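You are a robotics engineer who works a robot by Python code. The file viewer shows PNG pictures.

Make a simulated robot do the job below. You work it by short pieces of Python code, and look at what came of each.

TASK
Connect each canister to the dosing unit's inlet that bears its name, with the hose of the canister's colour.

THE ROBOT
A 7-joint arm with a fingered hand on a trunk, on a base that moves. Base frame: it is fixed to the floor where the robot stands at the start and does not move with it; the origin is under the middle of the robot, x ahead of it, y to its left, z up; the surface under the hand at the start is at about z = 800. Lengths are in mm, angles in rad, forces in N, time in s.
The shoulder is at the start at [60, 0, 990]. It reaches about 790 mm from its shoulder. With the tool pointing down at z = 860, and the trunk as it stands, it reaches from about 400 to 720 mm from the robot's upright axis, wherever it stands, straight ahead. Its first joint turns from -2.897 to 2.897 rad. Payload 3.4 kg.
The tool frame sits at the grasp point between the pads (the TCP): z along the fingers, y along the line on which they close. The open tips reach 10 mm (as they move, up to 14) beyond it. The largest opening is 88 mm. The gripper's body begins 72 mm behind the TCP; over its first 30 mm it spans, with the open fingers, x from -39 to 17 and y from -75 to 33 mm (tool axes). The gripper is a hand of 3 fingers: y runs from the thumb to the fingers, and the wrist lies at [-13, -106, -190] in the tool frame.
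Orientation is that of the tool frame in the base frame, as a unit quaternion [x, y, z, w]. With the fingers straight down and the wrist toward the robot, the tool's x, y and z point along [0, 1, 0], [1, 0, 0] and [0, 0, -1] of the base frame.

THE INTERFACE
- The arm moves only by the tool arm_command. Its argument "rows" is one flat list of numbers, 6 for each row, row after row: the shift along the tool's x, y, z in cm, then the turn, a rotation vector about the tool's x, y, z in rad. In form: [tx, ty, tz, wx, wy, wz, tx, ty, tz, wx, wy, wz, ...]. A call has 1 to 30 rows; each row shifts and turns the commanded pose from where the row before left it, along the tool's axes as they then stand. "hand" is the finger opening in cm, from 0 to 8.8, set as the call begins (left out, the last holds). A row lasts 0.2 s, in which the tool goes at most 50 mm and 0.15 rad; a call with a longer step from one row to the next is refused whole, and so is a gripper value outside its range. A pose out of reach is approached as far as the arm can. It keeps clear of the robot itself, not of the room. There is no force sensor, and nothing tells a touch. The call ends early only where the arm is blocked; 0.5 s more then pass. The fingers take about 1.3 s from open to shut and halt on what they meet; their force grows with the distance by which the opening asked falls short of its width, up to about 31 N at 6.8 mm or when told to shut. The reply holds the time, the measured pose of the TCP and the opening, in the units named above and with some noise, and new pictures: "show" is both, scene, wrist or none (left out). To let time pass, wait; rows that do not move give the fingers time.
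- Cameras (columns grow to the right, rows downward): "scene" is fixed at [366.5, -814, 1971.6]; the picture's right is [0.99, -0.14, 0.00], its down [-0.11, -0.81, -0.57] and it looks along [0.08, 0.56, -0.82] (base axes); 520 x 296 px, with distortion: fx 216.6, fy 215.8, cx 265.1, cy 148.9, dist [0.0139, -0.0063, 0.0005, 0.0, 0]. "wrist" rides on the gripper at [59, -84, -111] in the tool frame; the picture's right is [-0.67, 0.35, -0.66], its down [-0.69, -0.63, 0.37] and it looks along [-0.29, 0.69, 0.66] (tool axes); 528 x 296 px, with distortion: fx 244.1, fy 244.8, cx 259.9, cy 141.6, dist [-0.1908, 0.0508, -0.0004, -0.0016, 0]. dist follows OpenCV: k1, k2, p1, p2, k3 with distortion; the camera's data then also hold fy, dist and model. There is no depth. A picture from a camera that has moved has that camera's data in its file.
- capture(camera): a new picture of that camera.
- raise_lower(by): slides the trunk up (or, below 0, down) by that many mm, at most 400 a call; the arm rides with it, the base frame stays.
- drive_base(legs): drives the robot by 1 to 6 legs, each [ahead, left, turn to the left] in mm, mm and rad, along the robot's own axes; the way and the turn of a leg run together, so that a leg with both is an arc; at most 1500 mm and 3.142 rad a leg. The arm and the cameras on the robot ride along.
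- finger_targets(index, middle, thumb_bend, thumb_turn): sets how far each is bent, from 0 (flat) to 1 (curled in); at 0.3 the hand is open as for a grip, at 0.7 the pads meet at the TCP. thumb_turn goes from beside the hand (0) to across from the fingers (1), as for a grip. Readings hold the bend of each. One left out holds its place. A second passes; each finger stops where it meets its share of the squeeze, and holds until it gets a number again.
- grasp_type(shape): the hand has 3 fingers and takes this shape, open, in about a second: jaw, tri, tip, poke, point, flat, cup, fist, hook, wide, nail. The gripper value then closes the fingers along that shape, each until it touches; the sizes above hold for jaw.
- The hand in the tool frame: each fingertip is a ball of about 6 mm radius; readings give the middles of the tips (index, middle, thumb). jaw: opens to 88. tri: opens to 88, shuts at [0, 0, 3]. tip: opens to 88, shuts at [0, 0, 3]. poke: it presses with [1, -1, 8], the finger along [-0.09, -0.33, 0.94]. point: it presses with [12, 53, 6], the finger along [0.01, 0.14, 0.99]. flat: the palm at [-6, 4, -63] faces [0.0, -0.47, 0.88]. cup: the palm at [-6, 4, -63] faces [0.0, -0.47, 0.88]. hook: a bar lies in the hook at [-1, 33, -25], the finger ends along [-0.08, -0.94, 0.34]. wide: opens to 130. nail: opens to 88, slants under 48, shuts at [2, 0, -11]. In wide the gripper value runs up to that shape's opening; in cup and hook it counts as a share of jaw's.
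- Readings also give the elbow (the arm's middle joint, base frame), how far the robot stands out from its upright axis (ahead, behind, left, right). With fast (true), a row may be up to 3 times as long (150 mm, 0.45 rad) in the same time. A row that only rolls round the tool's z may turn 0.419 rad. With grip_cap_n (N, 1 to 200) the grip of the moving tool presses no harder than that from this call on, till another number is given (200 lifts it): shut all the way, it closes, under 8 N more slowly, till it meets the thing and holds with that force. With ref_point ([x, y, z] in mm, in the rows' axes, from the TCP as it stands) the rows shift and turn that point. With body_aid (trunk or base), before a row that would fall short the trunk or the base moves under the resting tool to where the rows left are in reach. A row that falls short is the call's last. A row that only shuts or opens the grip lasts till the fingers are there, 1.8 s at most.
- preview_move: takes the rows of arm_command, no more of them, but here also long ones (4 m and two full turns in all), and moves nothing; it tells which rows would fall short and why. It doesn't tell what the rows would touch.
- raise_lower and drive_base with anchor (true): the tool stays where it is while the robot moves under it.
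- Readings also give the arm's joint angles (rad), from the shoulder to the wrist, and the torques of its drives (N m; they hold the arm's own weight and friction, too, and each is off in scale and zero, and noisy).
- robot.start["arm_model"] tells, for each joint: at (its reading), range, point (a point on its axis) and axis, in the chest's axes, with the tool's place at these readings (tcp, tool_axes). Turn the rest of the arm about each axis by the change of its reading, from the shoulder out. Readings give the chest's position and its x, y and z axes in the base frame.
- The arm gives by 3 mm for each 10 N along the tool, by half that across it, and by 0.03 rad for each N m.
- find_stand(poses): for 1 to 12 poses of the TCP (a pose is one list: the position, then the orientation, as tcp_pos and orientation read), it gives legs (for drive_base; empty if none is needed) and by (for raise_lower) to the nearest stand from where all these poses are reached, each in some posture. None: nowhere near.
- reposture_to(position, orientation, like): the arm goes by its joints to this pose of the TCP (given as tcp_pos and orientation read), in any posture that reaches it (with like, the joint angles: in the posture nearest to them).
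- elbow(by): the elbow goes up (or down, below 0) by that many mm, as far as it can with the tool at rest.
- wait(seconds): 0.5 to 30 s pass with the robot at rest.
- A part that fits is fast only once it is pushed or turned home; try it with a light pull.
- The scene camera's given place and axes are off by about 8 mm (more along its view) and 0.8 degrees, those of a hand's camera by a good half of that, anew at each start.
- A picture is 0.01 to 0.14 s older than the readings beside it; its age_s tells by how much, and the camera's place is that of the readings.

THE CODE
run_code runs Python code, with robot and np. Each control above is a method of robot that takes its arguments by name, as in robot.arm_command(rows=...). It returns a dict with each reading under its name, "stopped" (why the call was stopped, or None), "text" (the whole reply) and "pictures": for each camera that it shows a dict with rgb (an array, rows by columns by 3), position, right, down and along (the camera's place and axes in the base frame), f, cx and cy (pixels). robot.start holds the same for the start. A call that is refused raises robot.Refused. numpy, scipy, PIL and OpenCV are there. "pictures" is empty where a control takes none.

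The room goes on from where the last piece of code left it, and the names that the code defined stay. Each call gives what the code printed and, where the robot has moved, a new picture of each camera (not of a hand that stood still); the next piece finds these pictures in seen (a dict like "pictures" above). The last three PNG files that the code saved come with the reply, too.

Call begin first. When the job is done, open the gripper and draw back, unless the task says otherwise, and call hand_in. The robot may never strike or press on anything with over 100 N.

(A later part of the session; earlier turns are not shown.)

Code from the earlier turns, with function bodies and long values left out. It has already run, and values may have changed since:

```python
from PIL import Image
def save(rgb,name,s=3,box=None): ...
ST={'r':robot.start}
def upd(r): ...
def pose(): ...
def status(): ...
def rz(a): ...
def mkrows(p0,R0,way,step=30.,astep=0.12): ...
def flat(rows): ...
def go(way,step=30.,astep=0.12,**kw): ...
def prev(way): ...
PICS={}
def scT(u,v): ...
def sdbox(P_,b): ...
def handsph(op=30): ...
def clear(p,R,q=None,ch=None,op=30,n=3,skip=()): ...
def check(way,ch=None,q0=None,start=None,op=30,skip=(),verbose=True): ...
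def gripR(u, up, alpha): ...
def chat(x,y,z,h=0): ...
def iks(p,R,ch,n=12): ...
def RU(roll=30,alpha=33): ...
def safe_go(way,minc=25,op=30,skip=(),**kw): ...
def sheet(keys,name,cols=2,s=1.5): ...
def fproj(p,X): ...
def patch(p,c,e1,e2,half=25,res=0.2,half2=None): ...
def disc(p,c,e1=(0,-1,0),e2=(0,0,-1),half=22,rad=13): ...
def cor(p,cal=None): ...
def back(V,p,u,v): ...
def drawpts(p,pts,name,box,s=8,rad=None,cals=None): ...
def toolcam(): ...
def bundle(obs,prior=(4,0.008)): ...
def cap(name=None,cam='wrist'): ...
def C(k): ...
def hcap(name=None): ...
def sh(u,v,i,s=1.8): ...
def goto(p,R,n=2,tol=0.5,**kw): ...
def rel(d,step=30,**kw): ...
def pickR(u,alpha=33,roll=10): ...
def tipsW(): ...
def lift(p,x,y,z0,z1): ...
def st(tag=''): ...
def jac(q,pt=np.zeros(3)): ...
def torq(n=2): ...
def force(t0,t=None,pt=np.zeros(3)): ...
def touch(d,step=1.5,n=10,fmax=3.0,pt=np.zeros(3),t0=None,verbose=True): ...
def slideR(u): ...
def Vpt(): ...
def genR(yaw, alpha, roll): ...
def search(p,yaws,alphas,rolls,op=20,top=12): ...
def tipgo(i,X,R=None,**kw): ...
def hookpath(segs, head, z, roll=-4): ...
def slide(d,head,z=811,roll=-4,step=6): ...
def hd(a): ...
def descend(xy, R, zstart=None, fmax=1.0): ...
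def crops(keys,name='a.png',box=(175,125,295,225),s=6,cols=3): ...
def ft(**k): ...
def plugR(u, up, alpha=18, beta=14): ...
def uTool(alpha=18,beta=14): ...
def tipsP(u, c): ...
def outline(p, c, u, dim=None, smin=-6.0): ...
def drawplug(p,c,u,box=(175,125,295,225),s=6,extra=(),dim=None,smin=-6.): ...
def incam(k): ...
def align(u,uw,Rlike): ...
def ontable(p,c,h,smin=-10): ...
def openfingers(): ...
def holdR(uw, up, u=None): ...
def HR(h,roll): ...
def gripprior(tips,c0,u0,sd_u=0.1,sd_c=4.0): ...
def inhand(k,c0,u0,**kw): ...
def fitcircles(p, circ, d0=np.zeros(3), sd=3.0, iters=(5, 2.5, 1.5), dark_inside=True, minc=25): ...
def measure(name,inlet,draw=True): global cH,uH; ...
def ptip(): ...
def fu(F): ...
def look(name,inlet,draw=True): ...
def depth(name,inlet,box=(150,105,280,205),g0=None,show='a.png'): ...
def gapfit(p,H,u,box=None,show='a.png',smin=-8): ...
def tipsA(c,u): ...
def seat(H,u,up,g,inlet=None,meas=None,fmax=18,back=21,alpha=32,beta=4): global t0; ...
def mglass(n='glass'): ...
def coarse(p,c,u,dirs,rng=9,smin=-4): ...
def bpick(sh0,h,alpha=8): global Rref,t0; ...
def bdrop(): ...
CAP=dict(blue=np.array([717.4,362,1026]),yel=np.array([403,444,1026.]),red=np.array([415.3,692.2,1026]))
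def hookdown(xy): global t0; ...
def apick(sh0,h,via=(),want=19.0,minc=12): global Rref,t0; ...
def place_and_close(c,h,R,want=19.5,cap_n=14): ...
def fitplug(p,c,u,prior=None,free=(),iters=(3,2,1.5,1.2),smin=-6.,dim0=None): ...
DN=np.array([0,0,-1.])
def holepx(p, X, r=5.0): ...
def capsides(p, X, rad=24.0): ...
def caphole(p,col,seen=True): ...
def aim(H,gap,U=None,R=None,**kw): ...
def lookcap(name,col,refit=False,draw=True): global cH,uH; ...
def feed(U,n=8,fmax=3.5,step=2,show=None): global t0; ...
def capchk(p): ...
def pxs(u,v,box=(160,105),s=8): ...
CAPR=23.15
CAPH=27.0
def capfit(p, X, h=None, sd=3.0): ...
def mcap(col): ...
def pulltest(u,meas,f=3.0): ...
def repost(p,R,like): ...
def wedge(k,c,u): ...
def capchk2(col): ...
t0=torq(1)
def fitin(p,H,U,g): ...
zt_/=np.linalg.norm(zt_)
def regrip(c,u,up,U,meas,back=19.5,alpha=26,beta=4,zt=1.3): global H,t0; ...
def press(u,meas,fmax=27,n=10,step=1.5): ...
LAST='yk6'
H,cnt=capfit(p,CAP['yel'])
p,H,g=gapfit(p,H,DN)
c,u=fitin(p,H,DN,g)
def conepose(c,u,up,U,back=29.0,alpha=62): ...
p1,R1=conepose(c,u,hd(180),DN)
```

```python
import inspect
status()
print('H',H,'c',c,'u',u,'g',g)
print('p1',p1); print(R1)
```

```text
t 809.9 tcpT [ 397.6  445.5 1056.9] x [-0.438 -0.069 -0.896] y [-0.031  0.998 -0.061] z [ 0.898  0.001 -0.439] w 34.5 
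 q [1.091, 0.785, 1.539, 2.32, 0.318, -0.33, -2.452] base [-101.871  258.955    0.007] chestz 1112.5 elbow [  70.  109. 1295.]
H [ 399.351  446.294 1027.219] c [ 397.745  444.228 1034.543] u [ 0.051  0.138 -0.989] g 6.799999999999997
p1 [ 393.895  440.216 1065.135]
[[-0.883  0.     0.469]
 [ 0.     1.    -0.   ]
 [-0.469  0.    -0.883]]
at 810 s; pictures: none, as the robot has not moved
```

```python
p=cap('yk7');save(p['rgb'],'a.png',2)
ps=cap('sc',cam='scene');save(ps['rgb'],'b.png',2)
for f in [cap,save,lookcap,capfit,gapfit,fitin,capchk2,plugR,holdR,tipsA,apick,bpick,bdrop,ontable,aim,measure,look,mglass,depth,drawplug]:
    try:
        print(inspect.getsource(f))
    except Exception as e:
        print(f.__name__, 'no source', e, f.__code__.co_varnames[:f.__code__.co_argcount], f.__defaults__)
```

```text
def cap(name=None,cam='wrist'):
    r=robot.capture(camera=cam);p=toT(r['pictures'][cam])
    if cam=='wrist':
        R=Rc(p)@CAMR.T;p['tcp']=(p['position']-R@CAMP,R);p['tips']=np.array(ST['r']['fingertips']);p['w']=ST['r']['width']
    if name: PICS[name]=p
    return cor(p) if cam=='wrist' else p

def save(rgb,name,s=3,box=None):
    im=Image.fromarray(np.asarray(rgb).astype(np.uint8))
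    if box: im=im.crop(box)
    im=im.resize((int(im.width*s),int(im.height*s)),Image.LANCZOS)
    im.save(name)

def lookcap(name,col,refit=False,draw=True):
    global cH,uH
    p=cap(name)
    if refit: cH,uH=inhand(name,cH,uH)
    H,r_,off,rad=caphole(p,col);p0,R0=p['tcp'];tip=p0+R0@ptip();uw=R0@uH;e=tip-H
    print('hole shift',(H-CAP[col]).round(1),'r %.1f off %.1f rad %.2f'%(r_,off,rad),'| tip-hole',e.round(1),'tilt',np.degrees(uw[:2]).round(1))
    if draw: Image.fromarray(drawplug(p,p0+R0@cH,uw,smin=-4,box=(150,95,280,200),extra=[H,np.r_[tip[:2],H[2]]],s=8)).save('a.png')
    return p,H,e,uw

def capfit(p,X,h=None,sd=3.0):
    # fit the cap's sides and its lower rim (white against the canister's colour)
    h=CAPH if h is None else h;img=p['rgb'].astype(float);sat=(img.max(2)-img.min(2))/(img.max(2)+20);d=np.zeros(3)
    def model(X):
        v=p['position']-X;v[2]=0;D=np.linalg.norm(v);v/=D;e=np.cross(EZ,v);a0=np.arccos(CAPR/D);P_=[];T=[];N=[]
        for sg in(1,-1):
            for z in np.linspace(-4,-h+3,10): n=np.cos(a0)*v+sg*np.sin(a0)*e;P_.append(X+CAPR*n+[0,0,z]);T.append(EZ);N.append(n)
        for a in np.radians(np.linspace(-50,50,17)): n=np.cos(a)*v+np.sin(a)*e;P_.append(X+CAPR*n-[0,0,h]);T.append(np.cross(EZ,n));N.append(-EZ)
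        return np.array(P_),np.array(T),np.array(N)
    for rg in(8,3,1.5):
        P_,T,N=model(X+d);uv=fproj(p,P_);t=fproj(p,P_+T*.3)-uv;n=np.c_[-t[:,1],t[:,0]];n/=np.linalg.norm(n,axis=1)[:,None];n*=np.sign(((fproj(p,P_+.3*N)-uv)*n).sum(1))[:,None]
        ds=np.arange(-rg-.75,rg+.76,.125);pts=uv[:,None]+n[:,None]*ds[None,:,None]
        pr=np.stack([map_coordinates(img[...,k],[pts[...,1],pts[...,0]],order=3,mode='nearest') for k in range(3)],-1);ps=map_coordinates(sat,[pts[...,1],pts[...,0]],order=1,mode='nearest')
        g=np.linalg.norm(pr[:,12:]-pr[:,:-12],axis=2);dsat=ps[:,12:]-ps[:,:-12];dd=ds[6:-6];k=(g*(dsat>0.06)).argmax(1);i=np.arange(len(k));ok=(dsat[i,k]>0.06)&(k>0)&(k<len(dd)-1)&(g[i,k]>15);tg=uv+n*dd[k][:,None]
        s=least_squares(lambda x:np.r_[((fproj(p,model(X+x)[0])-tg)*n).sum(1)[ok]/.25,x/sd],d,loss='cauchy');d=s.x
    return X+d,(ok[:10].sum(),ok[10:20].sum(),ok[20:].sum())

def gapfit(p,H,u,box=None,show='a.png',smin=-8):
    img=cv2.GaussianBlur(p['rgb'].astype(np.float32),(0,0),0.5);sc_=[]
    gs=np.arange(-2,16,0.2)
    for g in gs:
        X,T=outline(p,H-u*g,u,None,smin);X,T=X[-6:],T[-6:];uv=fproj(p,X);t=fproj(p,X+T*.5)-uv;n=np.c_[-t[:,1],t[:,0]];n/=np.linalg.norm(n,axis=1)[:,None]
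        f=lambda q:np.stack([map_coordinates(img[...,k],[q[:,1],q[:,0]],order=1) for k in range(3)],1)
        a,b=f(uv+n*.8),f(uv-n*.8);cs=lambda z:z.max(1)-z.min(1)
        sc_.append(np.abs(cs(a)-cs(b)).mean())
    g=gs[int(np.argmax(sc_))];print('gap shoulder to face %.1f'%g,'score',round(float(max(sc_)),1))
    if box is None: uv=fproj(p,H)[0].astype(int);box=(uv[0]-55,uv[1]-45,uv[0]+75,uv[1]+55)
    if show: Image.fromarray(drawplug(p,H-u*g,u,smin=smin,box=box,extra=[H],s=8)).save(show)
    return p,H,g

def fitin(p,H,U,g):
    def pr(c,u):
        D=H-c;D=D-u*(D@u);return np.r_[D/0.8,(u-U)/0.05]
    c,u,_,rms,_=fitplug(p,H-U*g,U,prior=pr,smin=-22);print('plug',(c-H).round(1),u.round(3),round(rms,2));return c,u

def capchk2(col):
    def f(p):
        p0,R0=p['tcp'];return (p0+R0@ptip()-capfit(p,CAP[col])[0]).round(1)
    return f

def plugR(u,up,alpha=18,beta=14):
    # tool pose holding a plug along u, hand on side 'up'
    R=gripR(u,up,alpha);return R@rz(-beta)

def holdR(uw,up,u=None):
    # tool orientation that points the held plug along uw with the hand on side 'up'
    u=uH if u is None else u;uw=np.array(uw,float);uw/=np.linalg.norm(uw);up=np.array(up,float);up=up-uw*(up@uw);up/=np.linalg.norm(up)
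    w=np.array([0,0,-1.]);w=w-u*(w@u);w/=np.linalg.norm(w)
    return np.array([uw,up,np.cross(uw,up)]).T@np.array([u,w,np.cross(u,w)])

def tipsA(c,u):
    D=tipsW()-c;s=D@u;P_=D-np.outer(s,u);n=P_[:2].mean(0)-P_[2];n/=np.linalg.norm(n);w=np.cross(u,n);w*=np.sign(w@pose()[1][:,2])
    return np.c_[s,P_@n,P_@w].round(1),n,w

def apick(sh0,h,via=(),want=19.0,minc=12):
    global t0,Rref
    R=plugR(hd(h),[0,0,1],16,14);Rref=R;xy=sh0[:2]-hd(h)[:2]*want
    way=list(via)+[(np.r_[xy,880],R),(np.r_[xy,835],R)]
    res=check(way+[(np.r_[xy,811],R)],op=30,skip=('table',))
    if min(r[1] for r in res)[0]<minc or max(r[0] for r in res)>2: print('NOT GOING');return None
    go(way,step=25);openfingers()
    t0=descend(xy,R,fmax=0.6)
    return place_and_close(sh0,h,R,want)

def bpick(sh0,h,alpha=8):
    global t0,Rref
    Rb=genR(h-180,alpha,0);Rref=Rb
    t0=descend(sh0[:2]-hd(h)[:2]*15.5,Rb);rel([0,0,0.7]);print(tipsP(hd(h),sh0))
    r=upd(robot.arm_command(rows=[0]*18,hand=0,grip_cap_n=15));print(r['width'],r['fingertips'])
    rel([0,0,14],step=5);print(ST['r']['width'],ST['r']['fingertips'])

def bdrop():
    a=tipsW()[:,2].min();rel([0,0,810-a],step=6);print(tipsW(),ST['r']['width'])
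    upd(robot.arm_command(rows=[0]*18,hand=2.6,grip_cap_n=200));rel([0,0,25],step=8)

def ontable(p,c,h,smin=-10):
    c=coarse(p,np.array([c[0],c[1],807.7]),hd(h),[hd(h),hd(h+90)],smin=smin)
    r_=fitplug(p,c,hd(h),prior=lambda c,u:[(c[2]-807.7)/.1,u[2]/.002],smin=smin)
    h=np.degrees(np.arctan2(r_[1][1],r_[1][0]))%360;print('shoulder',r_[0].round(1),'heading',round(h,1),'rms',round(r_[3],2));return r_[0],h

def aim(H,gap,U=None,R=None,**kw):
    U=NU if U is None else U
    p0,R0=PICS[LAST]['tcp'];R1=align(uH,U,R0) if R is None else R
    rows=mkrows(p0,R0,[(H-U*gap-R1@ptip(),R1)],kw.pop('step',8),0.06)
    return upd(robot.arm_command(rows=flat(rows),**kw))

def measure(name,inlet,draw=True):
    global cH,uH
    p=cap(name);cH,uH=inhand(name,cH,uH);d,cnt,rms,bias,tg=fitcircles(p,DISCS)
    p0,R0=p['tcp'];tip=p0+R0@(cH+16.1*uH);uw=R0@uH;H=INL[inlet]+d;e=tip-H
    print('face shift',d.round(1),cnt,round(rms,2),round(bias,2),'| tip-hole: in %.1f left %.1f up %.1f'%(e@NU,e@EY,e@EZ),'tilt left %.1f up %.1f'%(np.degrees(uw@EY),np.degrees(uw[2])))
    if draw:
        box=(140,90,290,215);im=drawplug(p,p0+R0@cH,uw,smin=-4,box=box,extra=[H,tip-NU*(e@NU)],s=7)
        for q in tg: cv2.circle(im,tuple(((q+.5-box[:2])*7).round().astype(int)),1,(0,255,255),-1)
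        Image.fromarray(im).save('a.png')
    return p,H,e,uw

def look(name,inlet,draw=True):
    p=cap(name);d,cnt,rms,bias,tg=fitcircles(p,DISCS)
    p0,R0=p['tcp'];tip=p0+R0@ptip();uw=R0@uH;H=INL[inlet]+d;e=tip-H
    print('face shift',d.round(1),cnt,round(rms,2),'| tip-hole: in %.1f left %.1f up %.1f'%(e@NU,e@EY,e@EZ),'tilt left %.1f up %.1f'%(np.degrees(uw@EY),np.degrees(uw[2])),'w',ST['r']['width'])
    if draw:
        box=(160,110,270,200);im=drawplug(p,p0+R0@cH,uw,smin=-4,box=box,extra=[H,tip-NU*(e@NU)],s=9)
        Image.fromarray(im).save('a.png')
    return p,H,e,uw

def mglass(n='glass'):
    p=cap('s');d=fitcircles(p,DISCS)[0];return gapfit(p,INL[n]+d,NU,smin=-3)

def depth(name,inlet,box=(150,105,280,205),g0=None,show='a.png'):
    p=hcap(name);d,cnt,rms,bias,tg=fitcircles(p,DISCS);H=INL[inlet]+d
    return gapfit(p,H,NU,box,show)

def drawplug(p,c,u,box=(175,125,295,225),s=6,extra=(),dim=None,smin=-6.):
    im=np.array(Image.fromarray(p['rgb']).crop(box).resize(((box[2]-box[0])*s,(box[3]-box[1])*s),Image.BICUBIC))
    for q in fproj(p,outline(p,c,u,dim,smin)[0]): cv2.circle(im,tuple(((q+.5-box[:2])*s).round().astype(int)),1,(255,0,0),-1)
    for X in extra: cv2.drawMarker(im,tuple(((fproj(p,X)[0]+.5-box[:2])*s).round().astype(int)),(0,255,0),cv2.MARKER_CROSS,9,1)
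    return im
at 810 s; pictures: a.png, b.png
```

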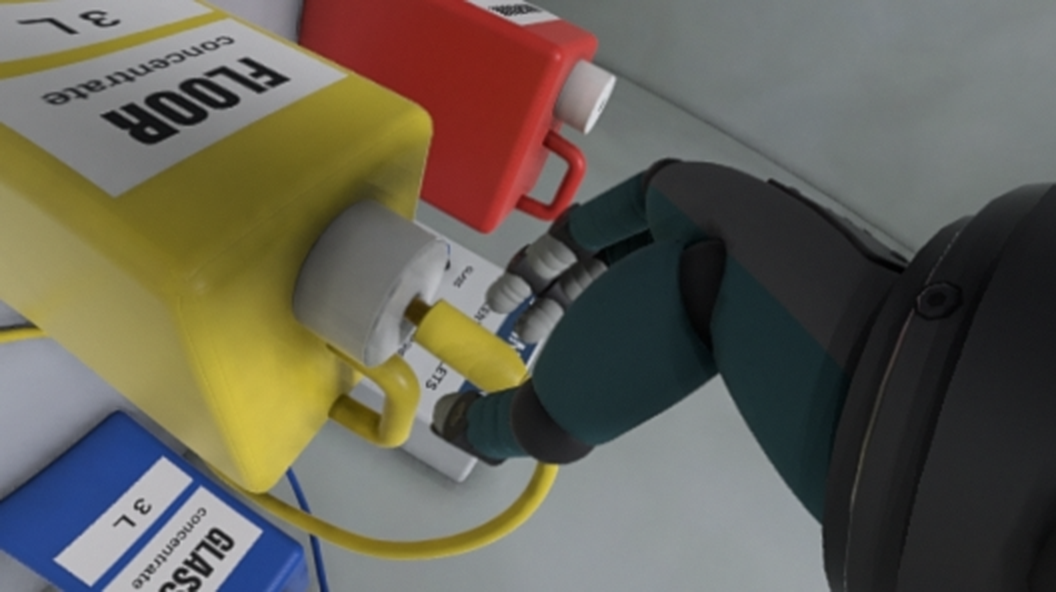

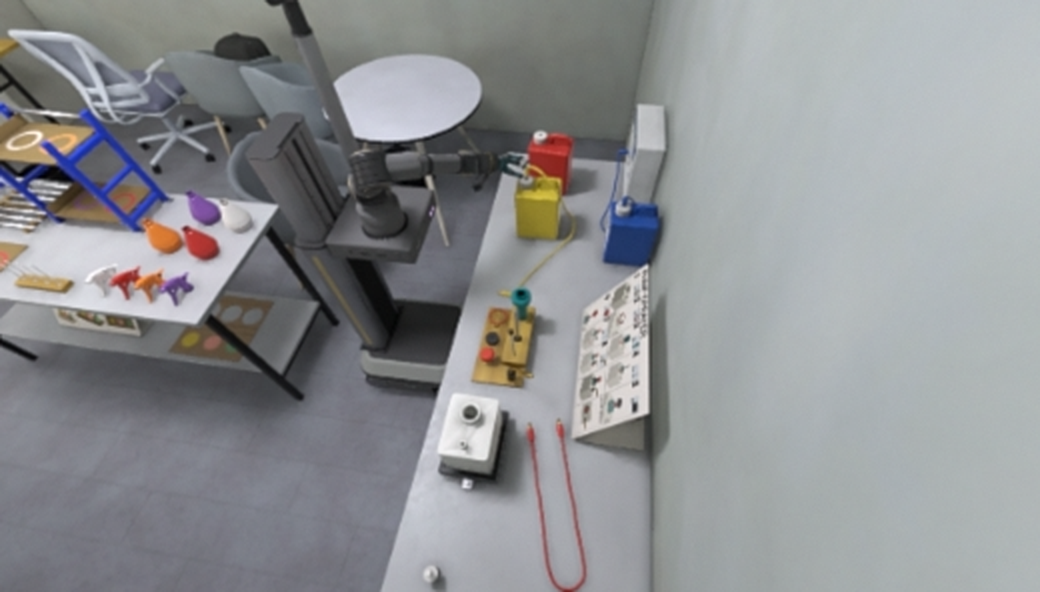

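```python
p=C('yk7');p,H,g=gapfit(p,capfit(p,CAP['yel'])[0],DN,smin=-3,show=None);c,u=fitin(p,H,DN,g)
p1,R1=conepose(c,u,hd(180),DN);print(p1)
p0,R0=PICS['yk7']['tcp']
r=upd(robot.arm_command(rows=flat(mkrows(p0,R0,[(p1,R1)],5,0.06)),hand=3.2))
status()
p=cap('yk8');p,H2,g2=gapfit(p,capfit(p,CAP['yel'])[0],DN,smin=-3);c2,u2=fitin(p,H2,DN,g2)
print(H2,p['tcp'][0]);print(tipsA(c2,u2)[0])
save(p['rgb'],'b.png',2)
```

```text
gap shoulder to face 6.8 score 33.7
plug [-1.5 -2.   7.3] [ 0.045  0.135 -0.99 ] 0.3
[ 394.14   440.383 1065.088]
t 812.7 tcpT [ 394.1  439.2 1064.8] x [-0.886 -0.001 -0.464] y [ 0.002  1.    -0.006] z [ 0.464 -0.006 -0.886] w 31.6 
 q [0.707, 0.314, 1.025, 1.901, 0.513, 0.548, -1.88] base [-101.871  258.955    0.007] chestz 1112.1 elbow [  50.  218. 1353.]
gap shoulder to face 6.2 score 24.5
plug [-1.3 -2.6  8.6] [ 0.029  0.119 -0.992] 0.24
[ 398.313  445.344 1027.069] [ 393.594  438.672 1065.524]
[[-22.6  21.2  -6.2]
 [-28.3  22.8   6.5]
 [-29.5 -24.    0.1]]
at 813 s; pictures: scene, wrist, a.png, b.png
```

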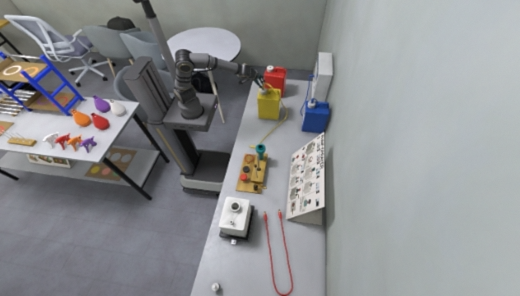

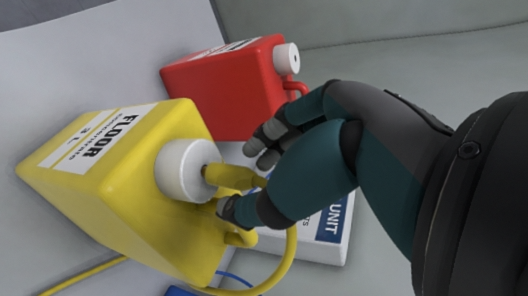

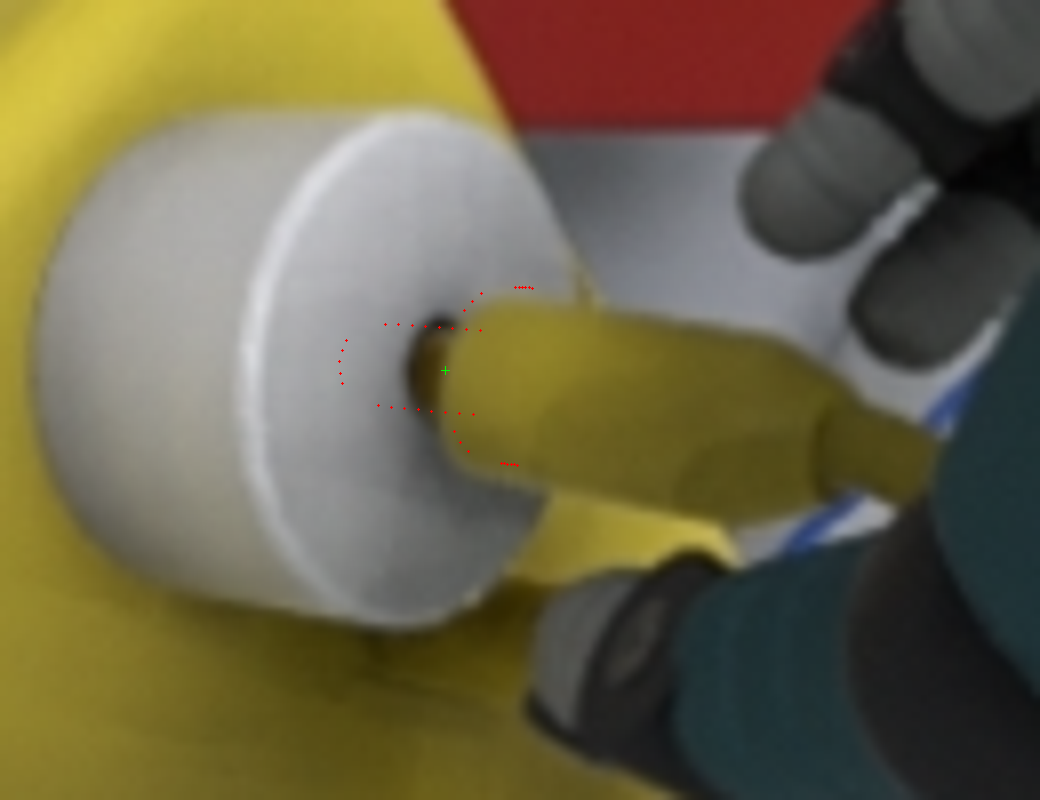

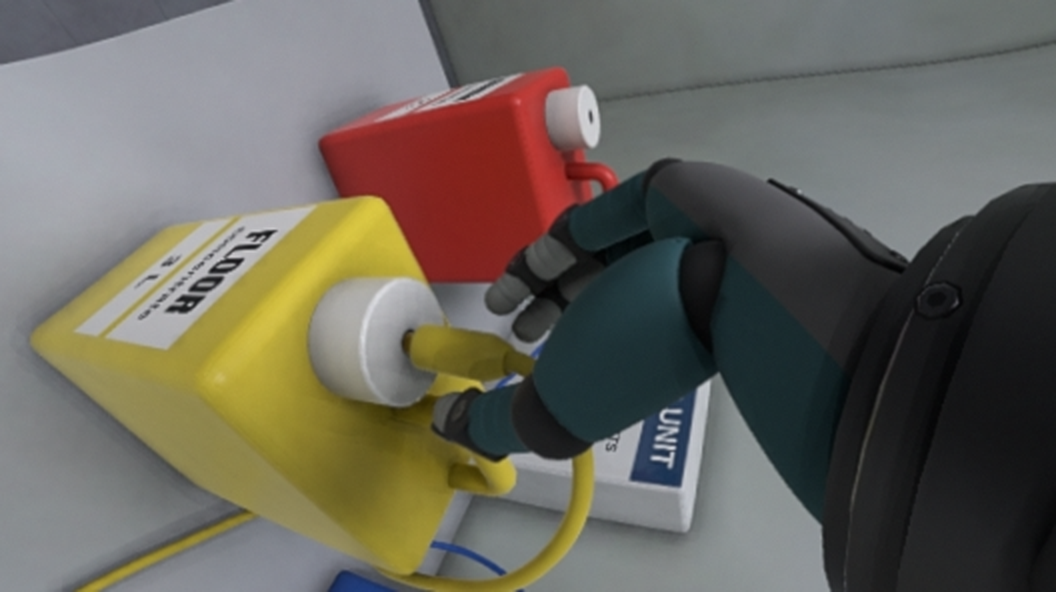

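```python
t0=torq(2);H=H2
upd(robot.arm_command(rows=[0]*18,hand=0,grip_cap_n=200));print(tipsA(c2,u2)[0],ST['r']['width'],force(t0,torq(1)).round(1))
p,H3,g3=mcap('yel');save(p['rgb'],'b.png',2)
```

```text
[[-29.5   2.1 -10.9]
 [-27.3  13.1   0.3]
 [-31.2  -0.6  -5.3]] 3.6 [-6.8  1.3  2.8]
gap shoulder to face 7.4 score 29.3
at 817 s; pictures: scene, wrist, a.png, b.png
```

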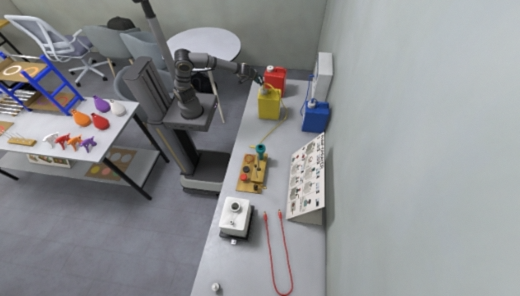

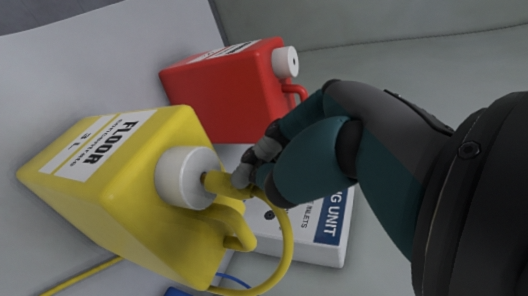

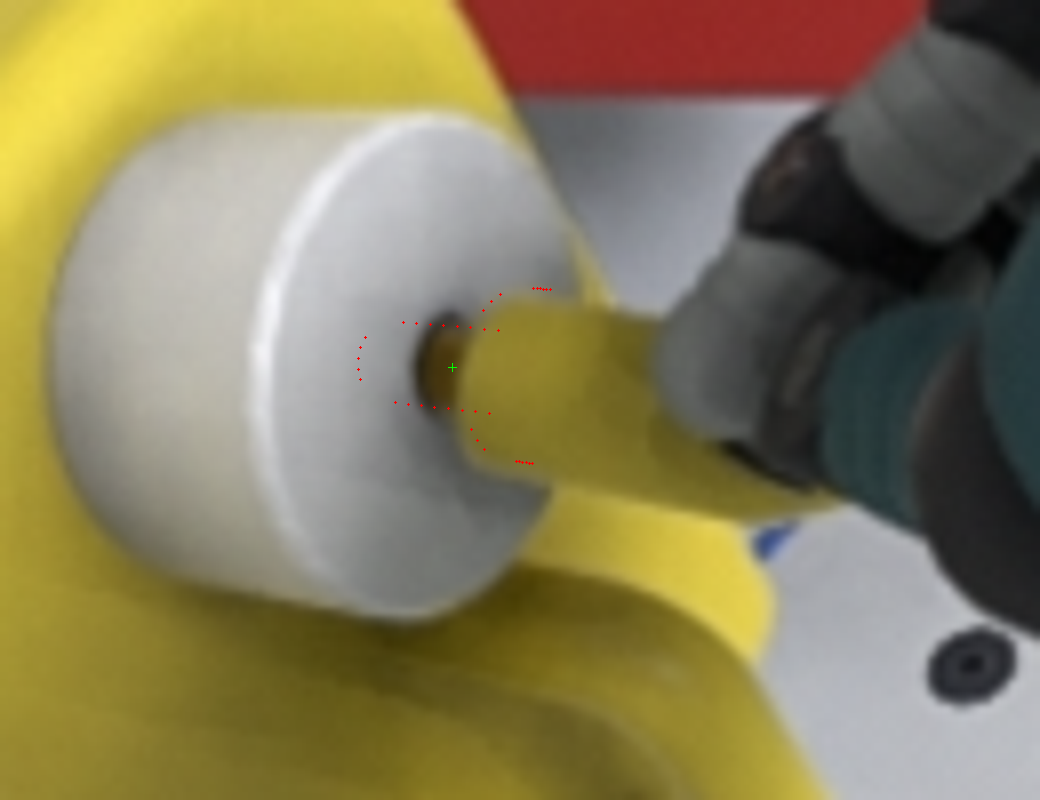

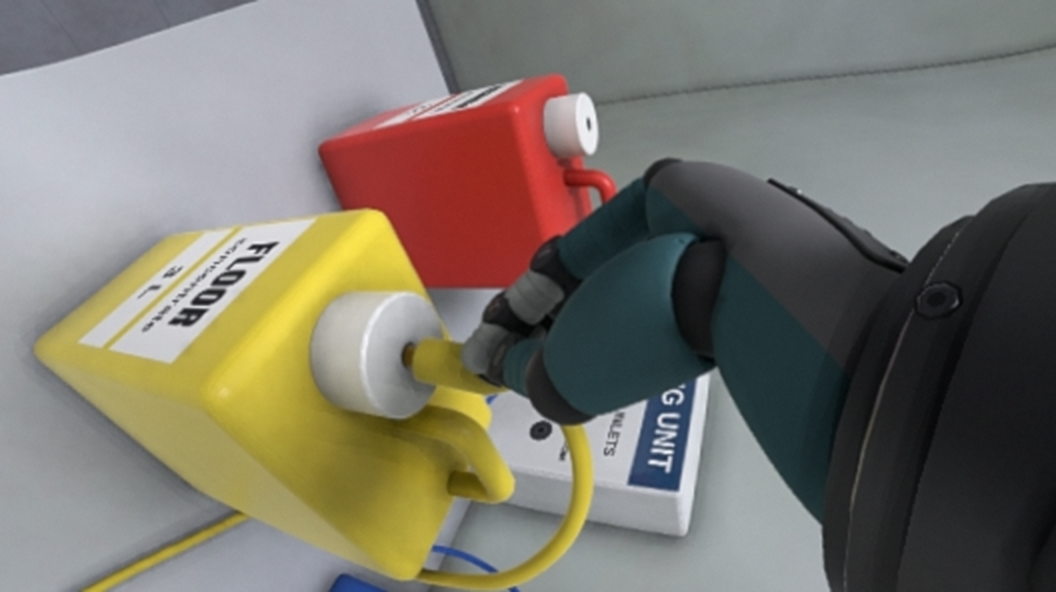

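```python
print(tipsW().round(1)); print(ST['r']['fingertips']); print(p['tcp'][0], pose()[0])
TW_slip=tipsW().copy()
upd(robot.arm_command(rows=[0]*12,hand=3.4))
print(force(t0,torq(1)).round(1))
p=cap('yk9');p,H2,g2=gapfit(p,capfit(p,CAP['yel'])[0],DN,smin=-3);c2,u2=fitin(p,H2,DN,g2)
print(PICS.keys())
```

```text
[[ 385.4  440.  1065.2]
 [ 398.1  453.4 1064.1]
 [ 391.8  440.9 1066.6]]
[[3.7, -2.0, -1.1], [-7.1, 11.3, 5.7], [-2.6, -1.2, 0.6]]
[ 390.043  440.532 1065.808] [ 389.185  442.05  1065.9  ]
[ 0.1  0.1 -0.2]
gap shoulder to face 7.4 score 25.6
plug [-0.3 -1.7  7.7] [-0.022  0.068 -0.997] 0.26
dict_keys(['v1', 'v2', 'v3', 'y1', 'closed', 'y2', 'y3', 'h1', 'under1', 'c0', 'c1', 'c2', 'c4', 'c5', 'c6', 'm1', 'm2', 'm3', 'b1', 'b2', 'b3', 'b4', 'b5', 'b6', 'b7', 'b8', 'b9', 'b10', 'b11', 'b12', 'b13', 'b14', 'b15', 'b16', 'b17', 'b18', 'b19', 'b20', 'cr0', 'cr1', 'cr2', 'f1', 'f2', 'f3', 'f4', 'n30', 'n15', 'b21', 'b22', 'g0', 'g1', 'g2', 'g3', 'g4', 'g5', 'b23', 'pk', 't1', 't2', 't3', 't4', 'u1', 'u2', 'u3', 'u4', 'u5', 'u6', 'u7', 'u8', 'u9', 'u10', 's', 'u11', 'o1', 'o2', 'o3', 'o4', 'o5', 'o6', 'o7', 'k1', 'k2', 'k3', 'fd', 'k4', 'k5', 'yc1', 'yp1', 'yk1', 'yk2', 'yk3', 'yk4', 'yk5', 'yk6', 'yk7', 'sc', 'yk8', 'yk9'])
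at 820 s; pictures: scene, wrist, a.png
```

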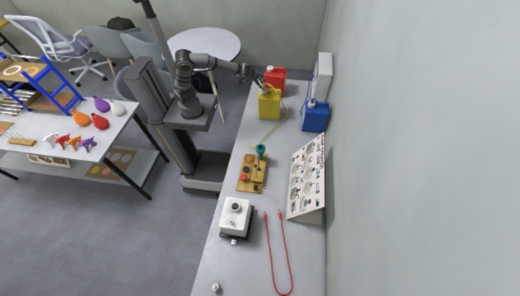

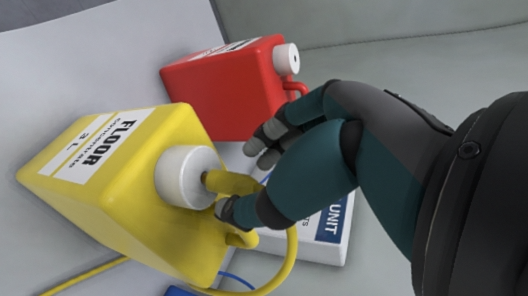

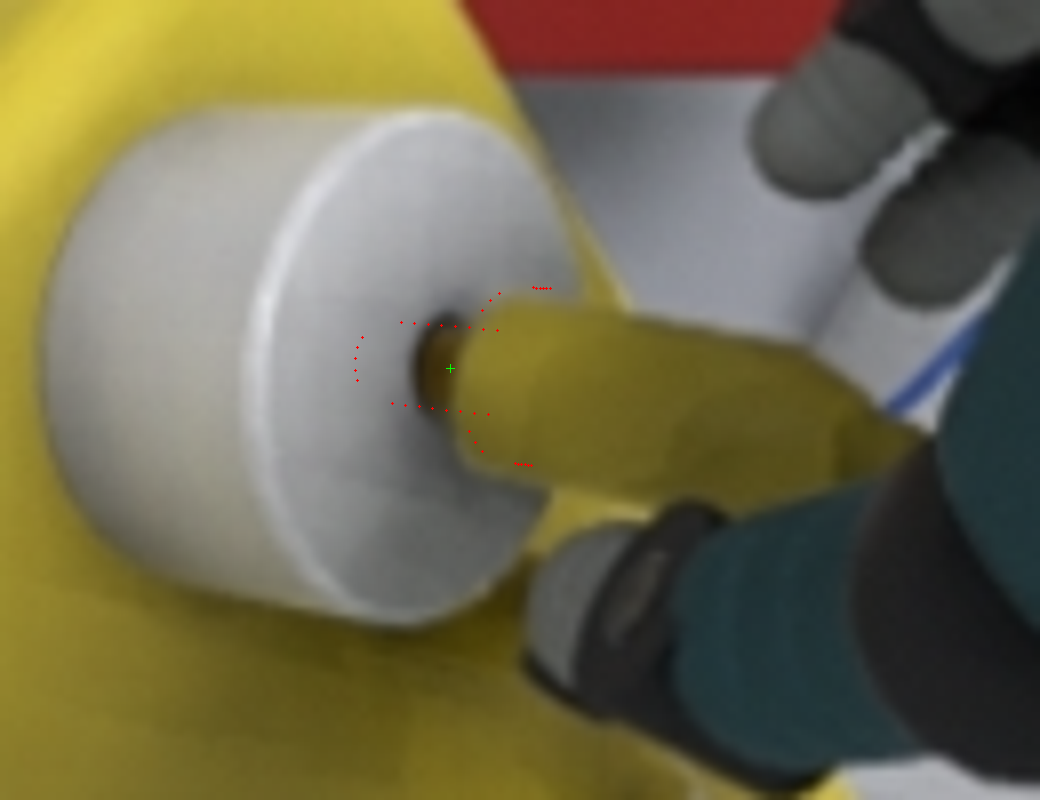

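```python
p0,R0=pose()
pA=p0+np.array([-22,0,14.])
res=check([(pA,R0),(pA+[5,15,0],rz(-35)@R0),(pA+[10,25,0],rz(-70)@R0)],op=34)
prev([(pA,R0),(pA+[5,15,0],rz(-35)@R0),(pA+[10,25,0],rz(-70)@R0)])
```

```text
-> [ 371.  441. 1078.] ikerr 0.0 q [ 0.82  0.16  1.1   1.98  0.69  0.61 -1.97] worst (46, 'yeltop', 'fi')
  -> [ 376.  456. 1078.] ikerr 0.0 q [ 0.39  0.06  0.89  2.02 -0.33  0.32 -0.37] worst (45, 'yeltop', 'fi')
  -> [ 381.  466. 1078.] ikerr 0.0 q [-0.04  0.28  0.72  1.8  -1.09  0.91  0.82] worst (47, 'yeltop', 'fi')
every row is in reach
fingertips at the last pose, as now bent (base frame): [[520.0, 343.0, 1074.0], [521.0, 331.0, 1080.0], [473.0, 336.0, 1076.0]]
at 820 s; pictures: scene, wrist
```

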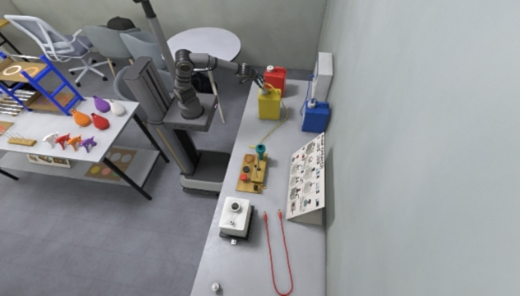

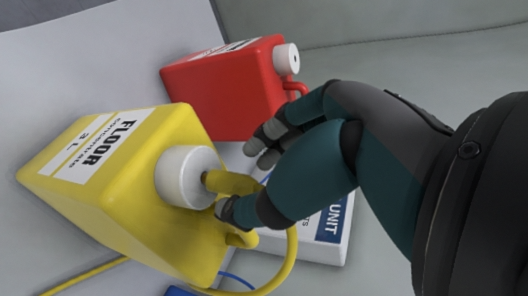

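```python
go([(pA,R0)],step=12);cap('ya1')
go([(pA+[5,15,0],rz(-35)@R0)],step=12,astep=0.1);cap('ya2')
go([(pA+[10,28,0],rz(-70)@R0)],step=12,astep=0.1);cap('ya3');status()
ims=[]
for k in ['ya1','ya2','ya3']:
    p=C(k);Hh,cnt=capfit(p,CAP['yel']);print(k,Hh.round(1),cnt,p['position'].round(0));cc,uu=fitin(p,Hh,DN,7.4)
    uv=fproj(p,Hh)[0].astype(int);ims.append(drawplug(p,cc,uu,smin=-24,box=(uv[0]-30,uv[1]-40,uv[0]+80,uv[1]+50),extra=[Hh,Hh+[0,0,41]],s=5))
Image.fromarray(np.hstack(ims)).save('a.png')
```

```text
t 824.9 tcpT [ 381.3  467.7 1079.3] x [-0.301  0.836 -0.459] y [ 0.942  0.335 -0.008] z [ 0.148 -0.435 -0.888] w 33.1 
 q [-0.093, 0.281, 0.667, 1.789, -1.072, 0.897, 0.81] base [-101.871  258.955    0.007] chestz 1109.6 elbow [  53.  291. 1353.]
ya1 [ 401.7  444.9 1025. ] (np.int64(10), np.int64(10), np.int64(17)) [ 275.  356. 1150.]
plug [ 0.2 -0.8  7.4] [-0.028  0.102 -0.994] 0.26
ya2 [ 402.8  441.9 1025.6] (np.int64(10), np.int64(10), np.int64(17)) [ 248.  443. 1151.]
plug [-0.7 -0.2  7.5] [ 0.01   0.08  -0.997] 0.36
ya3 [ 402.3  441.4 1025.4] (np.int64(10), np.int64(10), np.int64(17)) [ 268.  529. 1152.]
plug [-0.2 -0.4  7.7] [-0.022 -0.047 -0.999] 0.27
at 825 s; pictures: scene, wrist, a.png
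```

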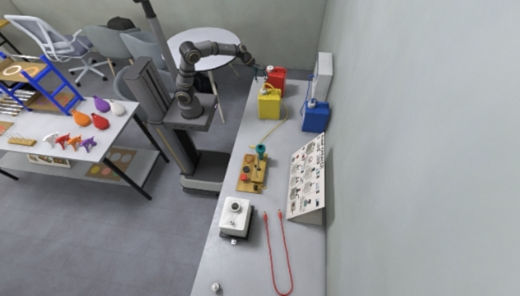

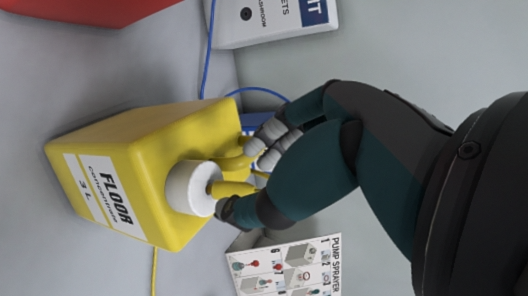

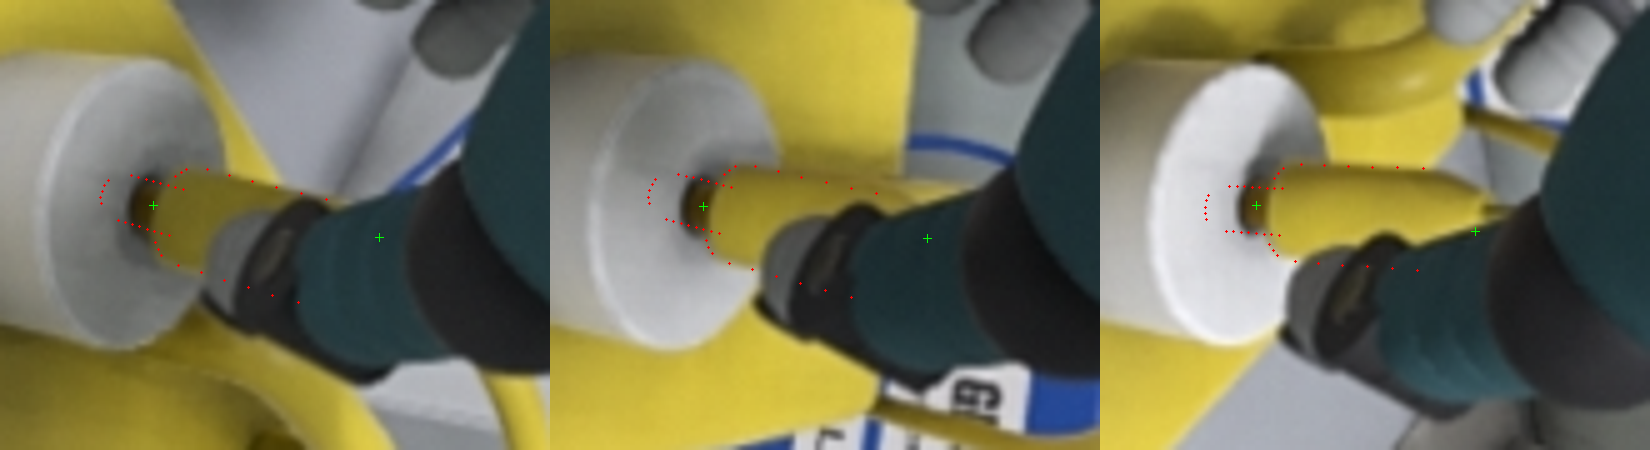

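```python
ks=['yk7','yk8','yk9','ya1','ya2','ya3'];A=np.zeros((3,3));b=np.zeros(3);Hs={}
for k in ks:
    p=C(k);Hh,cnt=capfit(p,np.array([400,443.5,1026.]),sd=10);Hs[k]=Hh;v=Hh-p['position'];D=np.linalg.norm(v);v/=D;M=np.eye(3)-np.outer(v,v);A+=M;b+=M@Hh
Ht=np.linalg.solve(A,b);print('tri',Ht.round(1))
for k in ks:
    p=C(k);v=Hs[k]-p['position'];D=np.linalg.norm(v);v/=D;e=Hs[k]-Ht
    print(k,Hs[k].round(1),'D',round(D),'depth err %.1f'%(e@v),'lat',(e-v*(e@v)).round(1))
print(CAPR,CAPH)
```

```text
tri [ 398.6  443.1 1028.3]
yk7 [ 399.4  446.3 1027.2] D 155 depth err 2.8 lat [-1.3  1.6 -0.5]
yk8 [ 398.3  445.3 1027. ] D 177 depth err 1.8 lat [-1.3  1.3 -0.1]
yk9 [ 402.8  443.3 1025.8] D 178 depth err 4.3 lat [ 1.8 -1.9  0.2]
ya1 [ 401.8  444.9 1024.9] D 199 depth err 5.0 lat [ 0.  -0.4 -0.2]
ya2 [ 402.7  441.9 1025.7] D 200 depth err 4.9 lat [ 0.4 -1.1  0.5]
ya3 [ 402.5  441.3 1025.2] D 205 depth err 5.2 lat [0.5 0.5 0.2]
23.15 27.0
at 825 s; pictures: none, as the robot has not moved
```

```python
ks=['yk9','ya1','ya2','ya3'];A=np.zeros((3,3));b=np.zeros(3)
for k in ks:
    p=C(k);Hh=Hs[k];v=Hh-p['position'];v/=np.linalg.norm(v);M=np.eye(3)-np.outer(v,v);A+=M;b+=M@Hh
Ht=np.linalg.solve(A,b);print('tri',Ht.round(1))
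for k in ks:
    p=C(k);v=Hs[k]-p['position'];D=np.linalg.norm(v);v/=D;e=Hs[k]-Ht
    print(k,Hs[k].round(1),'D',round(D),'depth err %.1f'%(e@v),'lat',(e-v*(e@v)).round(1))
```

```text
tri [ 400.4  442.5 1027.3]
yk9 [ 402.8  443.3 1025.8] D 178 depth err 2.9 lat [ 0.7 -0.6  0.2]
ya1 [ 401.8  444.9 1024.9] D 199 depth err 3.5 lat [-0.8  0.9 -0.2]
ya2 [ 402.7  441.9 1025.7] D 200 depth err 2.9 lat [ 0.1 -0.5  0.1]
ya3 [ 402.5  441.3 1025.2] D 205 depth err 3.2 lat [-0.   0.2 -0.2]
at 825 s; pictures: none, as the robot has not moved
```

```python
def capH(p,col,k=0.984):
    Hh,cnt=capfit(p,CAP[col]);return p['position']+(Hh-p['position'])*k
CAP['yel']=np.array([402,443,1025.5])
def ringR(up,alpha=66): return plugR(DN,up,alpha,0)
CTR=np.array([-1.0,0,2.8])
R1=ringR(hd(172));lean=np.array([5.5,0.4,0]);Ht=np.array([400.4,442.5,1027.3])
p1=Ht+lean+[0,0,7.4+33]-R1@CTR
go([(pA+[5,15,0],rz(-35)@R0),(p1+[-25,0,12],R1)],step=12,astep=0.1)
go([(p1,R1)],step=6)
p=cap('yk10');H=capH(p,'yel');p0,R0=p['tcp'];print(H.round(1),'ctr-H',(p0+R0@CTR-H).round(1));status()
uv=fproj(p,H)[0].astype(int);ul=-(lean+[0,0,41]);ul/=np.linalg.norm(ul)
Image.fromarray(drawplug(p,H-ul*7.4+[0.4,0,0],ul,smin=-25,box=(uv[0]-40,uv[1]-50,uv[0]+90,uv[1]+50),extra=[H,H-ul*41.4,p0+R0@CTR],s=8)).save('a.png')
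```

```text
[ 402.1  441.7 1025.8] ctr-H [ 5.1 -0.  40.9]
t 829.3 tcpT [ 403.5  443.1 1069.7] x [-0.905  0.123 -0.408] y [ 0.135  0.991 -0.   ] z [ 0.404 -0.056 -0.913] w 33.1 
 q [0.646, 0.346, 1.011, 1.836, 0.319, 0.527, -1.555] base [-101.871  258.955    0.007] chestz 1109.6 elbow [  60.  219. 1351.]
at 829 s; pictures: scene, wrist, a.png
```

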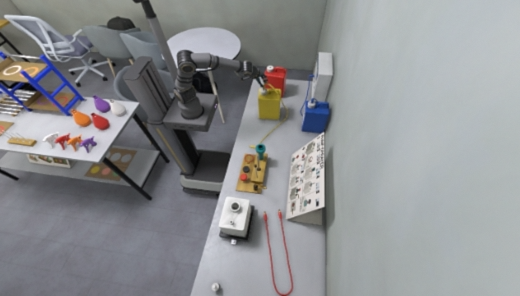

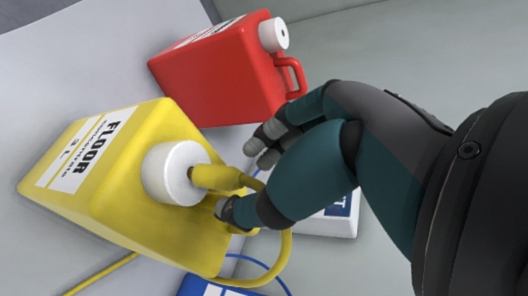

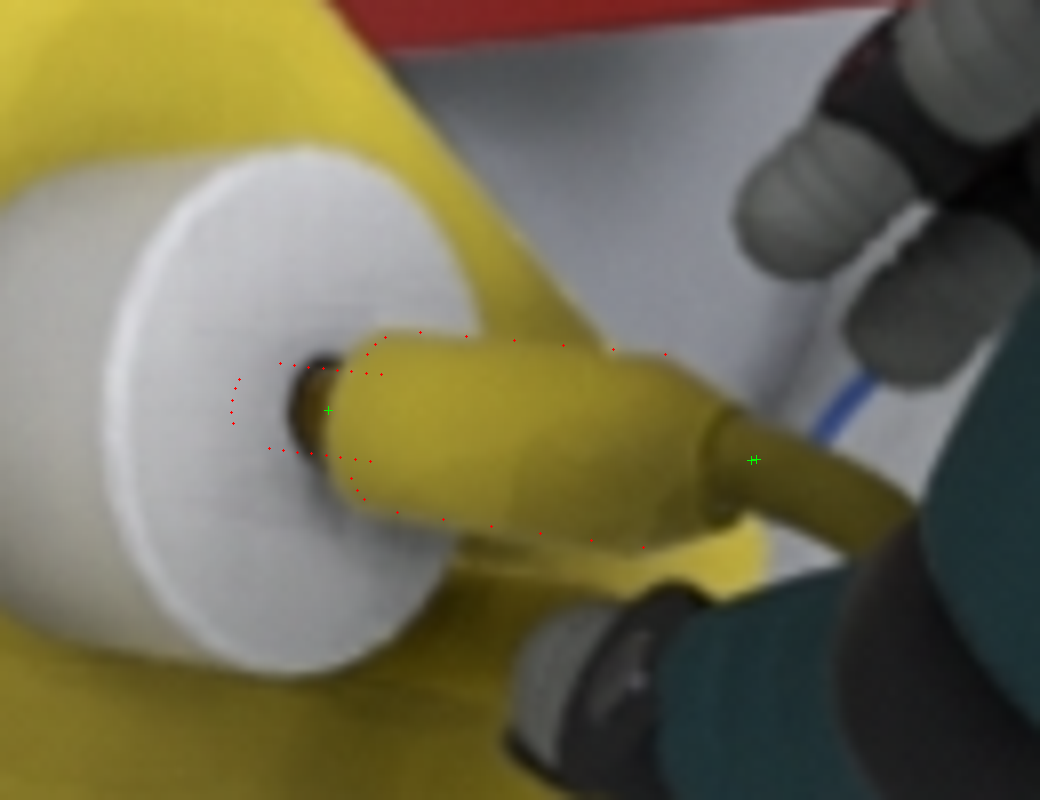

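```python
t0=torq(2)
upd(robot.arm_command(rows=[0]*18,hand=1.0,grip_cap_n=200));print(ST['r']['fingertips'],ST['r']['width'],force(t0,torq(1)).round(1))
def st(col='yel',show='a.png'):
    p=cap('s');Hh=capH(p,col);p0,R0=p['tcp'];F=force(t0,torq(1))
    print('F',F.round(1),'w',ST['r']['width'],'ctr-H',(p0+R0@CTR-Hh).round(1),'tips y',np.array(ST['r']['fingertips'])[:,1],'H',Hh.round(1),end=' ');_,_,g=gapfit(p,Hh,DN,smin=-3,show=show);return F,g,p0+R0@CTR-Hh
F,g,e=st()
rel([-e[0]+0.5,-e[1],-1],step=3);F,g,e=st()
```

```text
[[5.2, 9.8, 3.1], [-10.0, 9.5, 2.0], [0.2, -10.2, 2.2]] 7.9 [0.1 0.6 2.1]
F [-0.2  0.2  2.7] w 6.7 ctr-H [ 5.2 -0.3 41.9] tips y [  9.3   9.5 -11. ] H [ 400.8  441.  1026.4] gap shoulder to face 8.0 score 41.7
F [-0.   0.3  3.1] w 6.7 ctr-H [ 1.9 -0.9 41.4] tips y [  9.3   9.5 -11. ] H [ 401.3  442.4 1026.9] gap shoulder to face 6.4 score 38.4
at 835 s; pictures: scene, wrist, a.png
```

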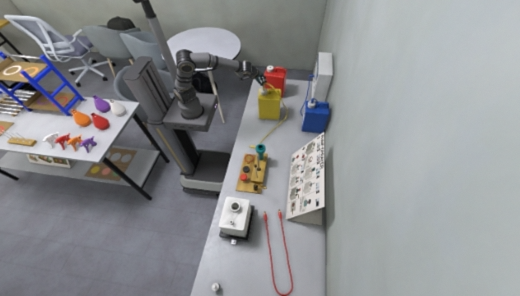

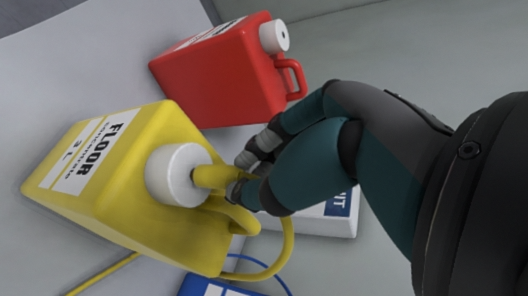

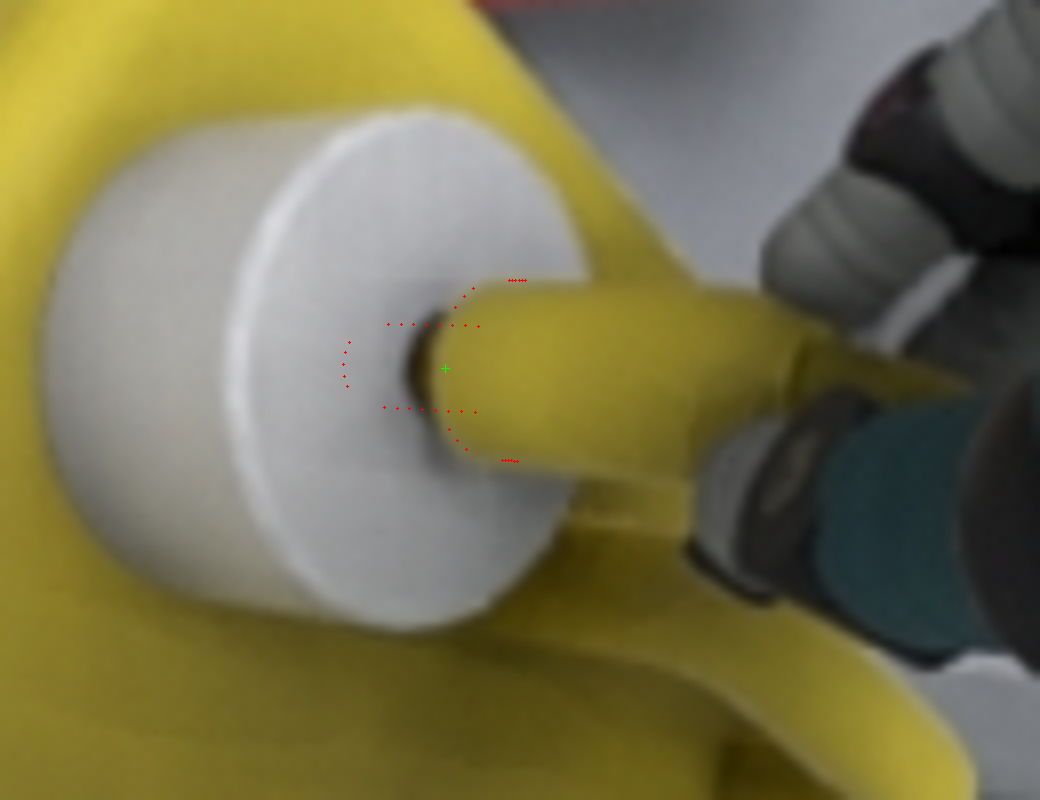

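```python
for i in range(6):
    lat=np.array([F[0],F[1],0])
    rel(DN*1.5+np.clip(lat*0.3,-1,1)+np.clip([-e[0]*0.25,-e[1]*0.25,0],-.5,.5));F,g,e=st()
    if F[2]>22 or np.linalg.norm(F[:2])>3.5 or g<1.2: break
```

```text
F [-0.   0.3  4.3] w 6.7 ctr-H [ 2.  -0.4 40.3] tips y [  9.3   9.5 -11. ] H [ 400.9  442.4 1027.5] gap shoulder to face 6.0 score 39.4
F [-0.1  0.4  5.7] w 6.7 ctr-H [ 1.1  0.4 39.4] tips y [  9.3   9.5 -11. ] H [ 400.9  443.5 1027. ] gap shoulder to face 5.6 score 42.0
F [-0.5  0.1  7.2] w 6.7 ctr-H [ 0.5  0.8 38.6] tips y [  9.3   9.5 -11. ] H [ 401.3  443.3 1026.9] gap shoulder to face 5.2 score 35.7
F [-0.2  0.6  8. ] w 6.8 ctr-H [ 0.4  0.5 37.5] tips y [  9.5   9.5 -11.7] H [ 400.7  441.  1025.6] gap shoulder to face 4.8 score 40.6
F [-1.1 -0.1  8.4] w 6.8 ctr-H [ 0.3  0.4 36.9] tips y [  9.5   9.5 -11.5] H [ 400.7  441.5 1026.7] gap shoulder to face 4.8 score 40.7
F [-0.  -0.6  6.6] w 6.6 ctr-H [ 0.1  0.4 34.3] tips y [  9.5   9.5 -13.6] H [ 400.9  441.8 1027. ] gap shoulder to face 4.4 score 39.5
at 841 s; pictures: scene, wrist, a.png
```

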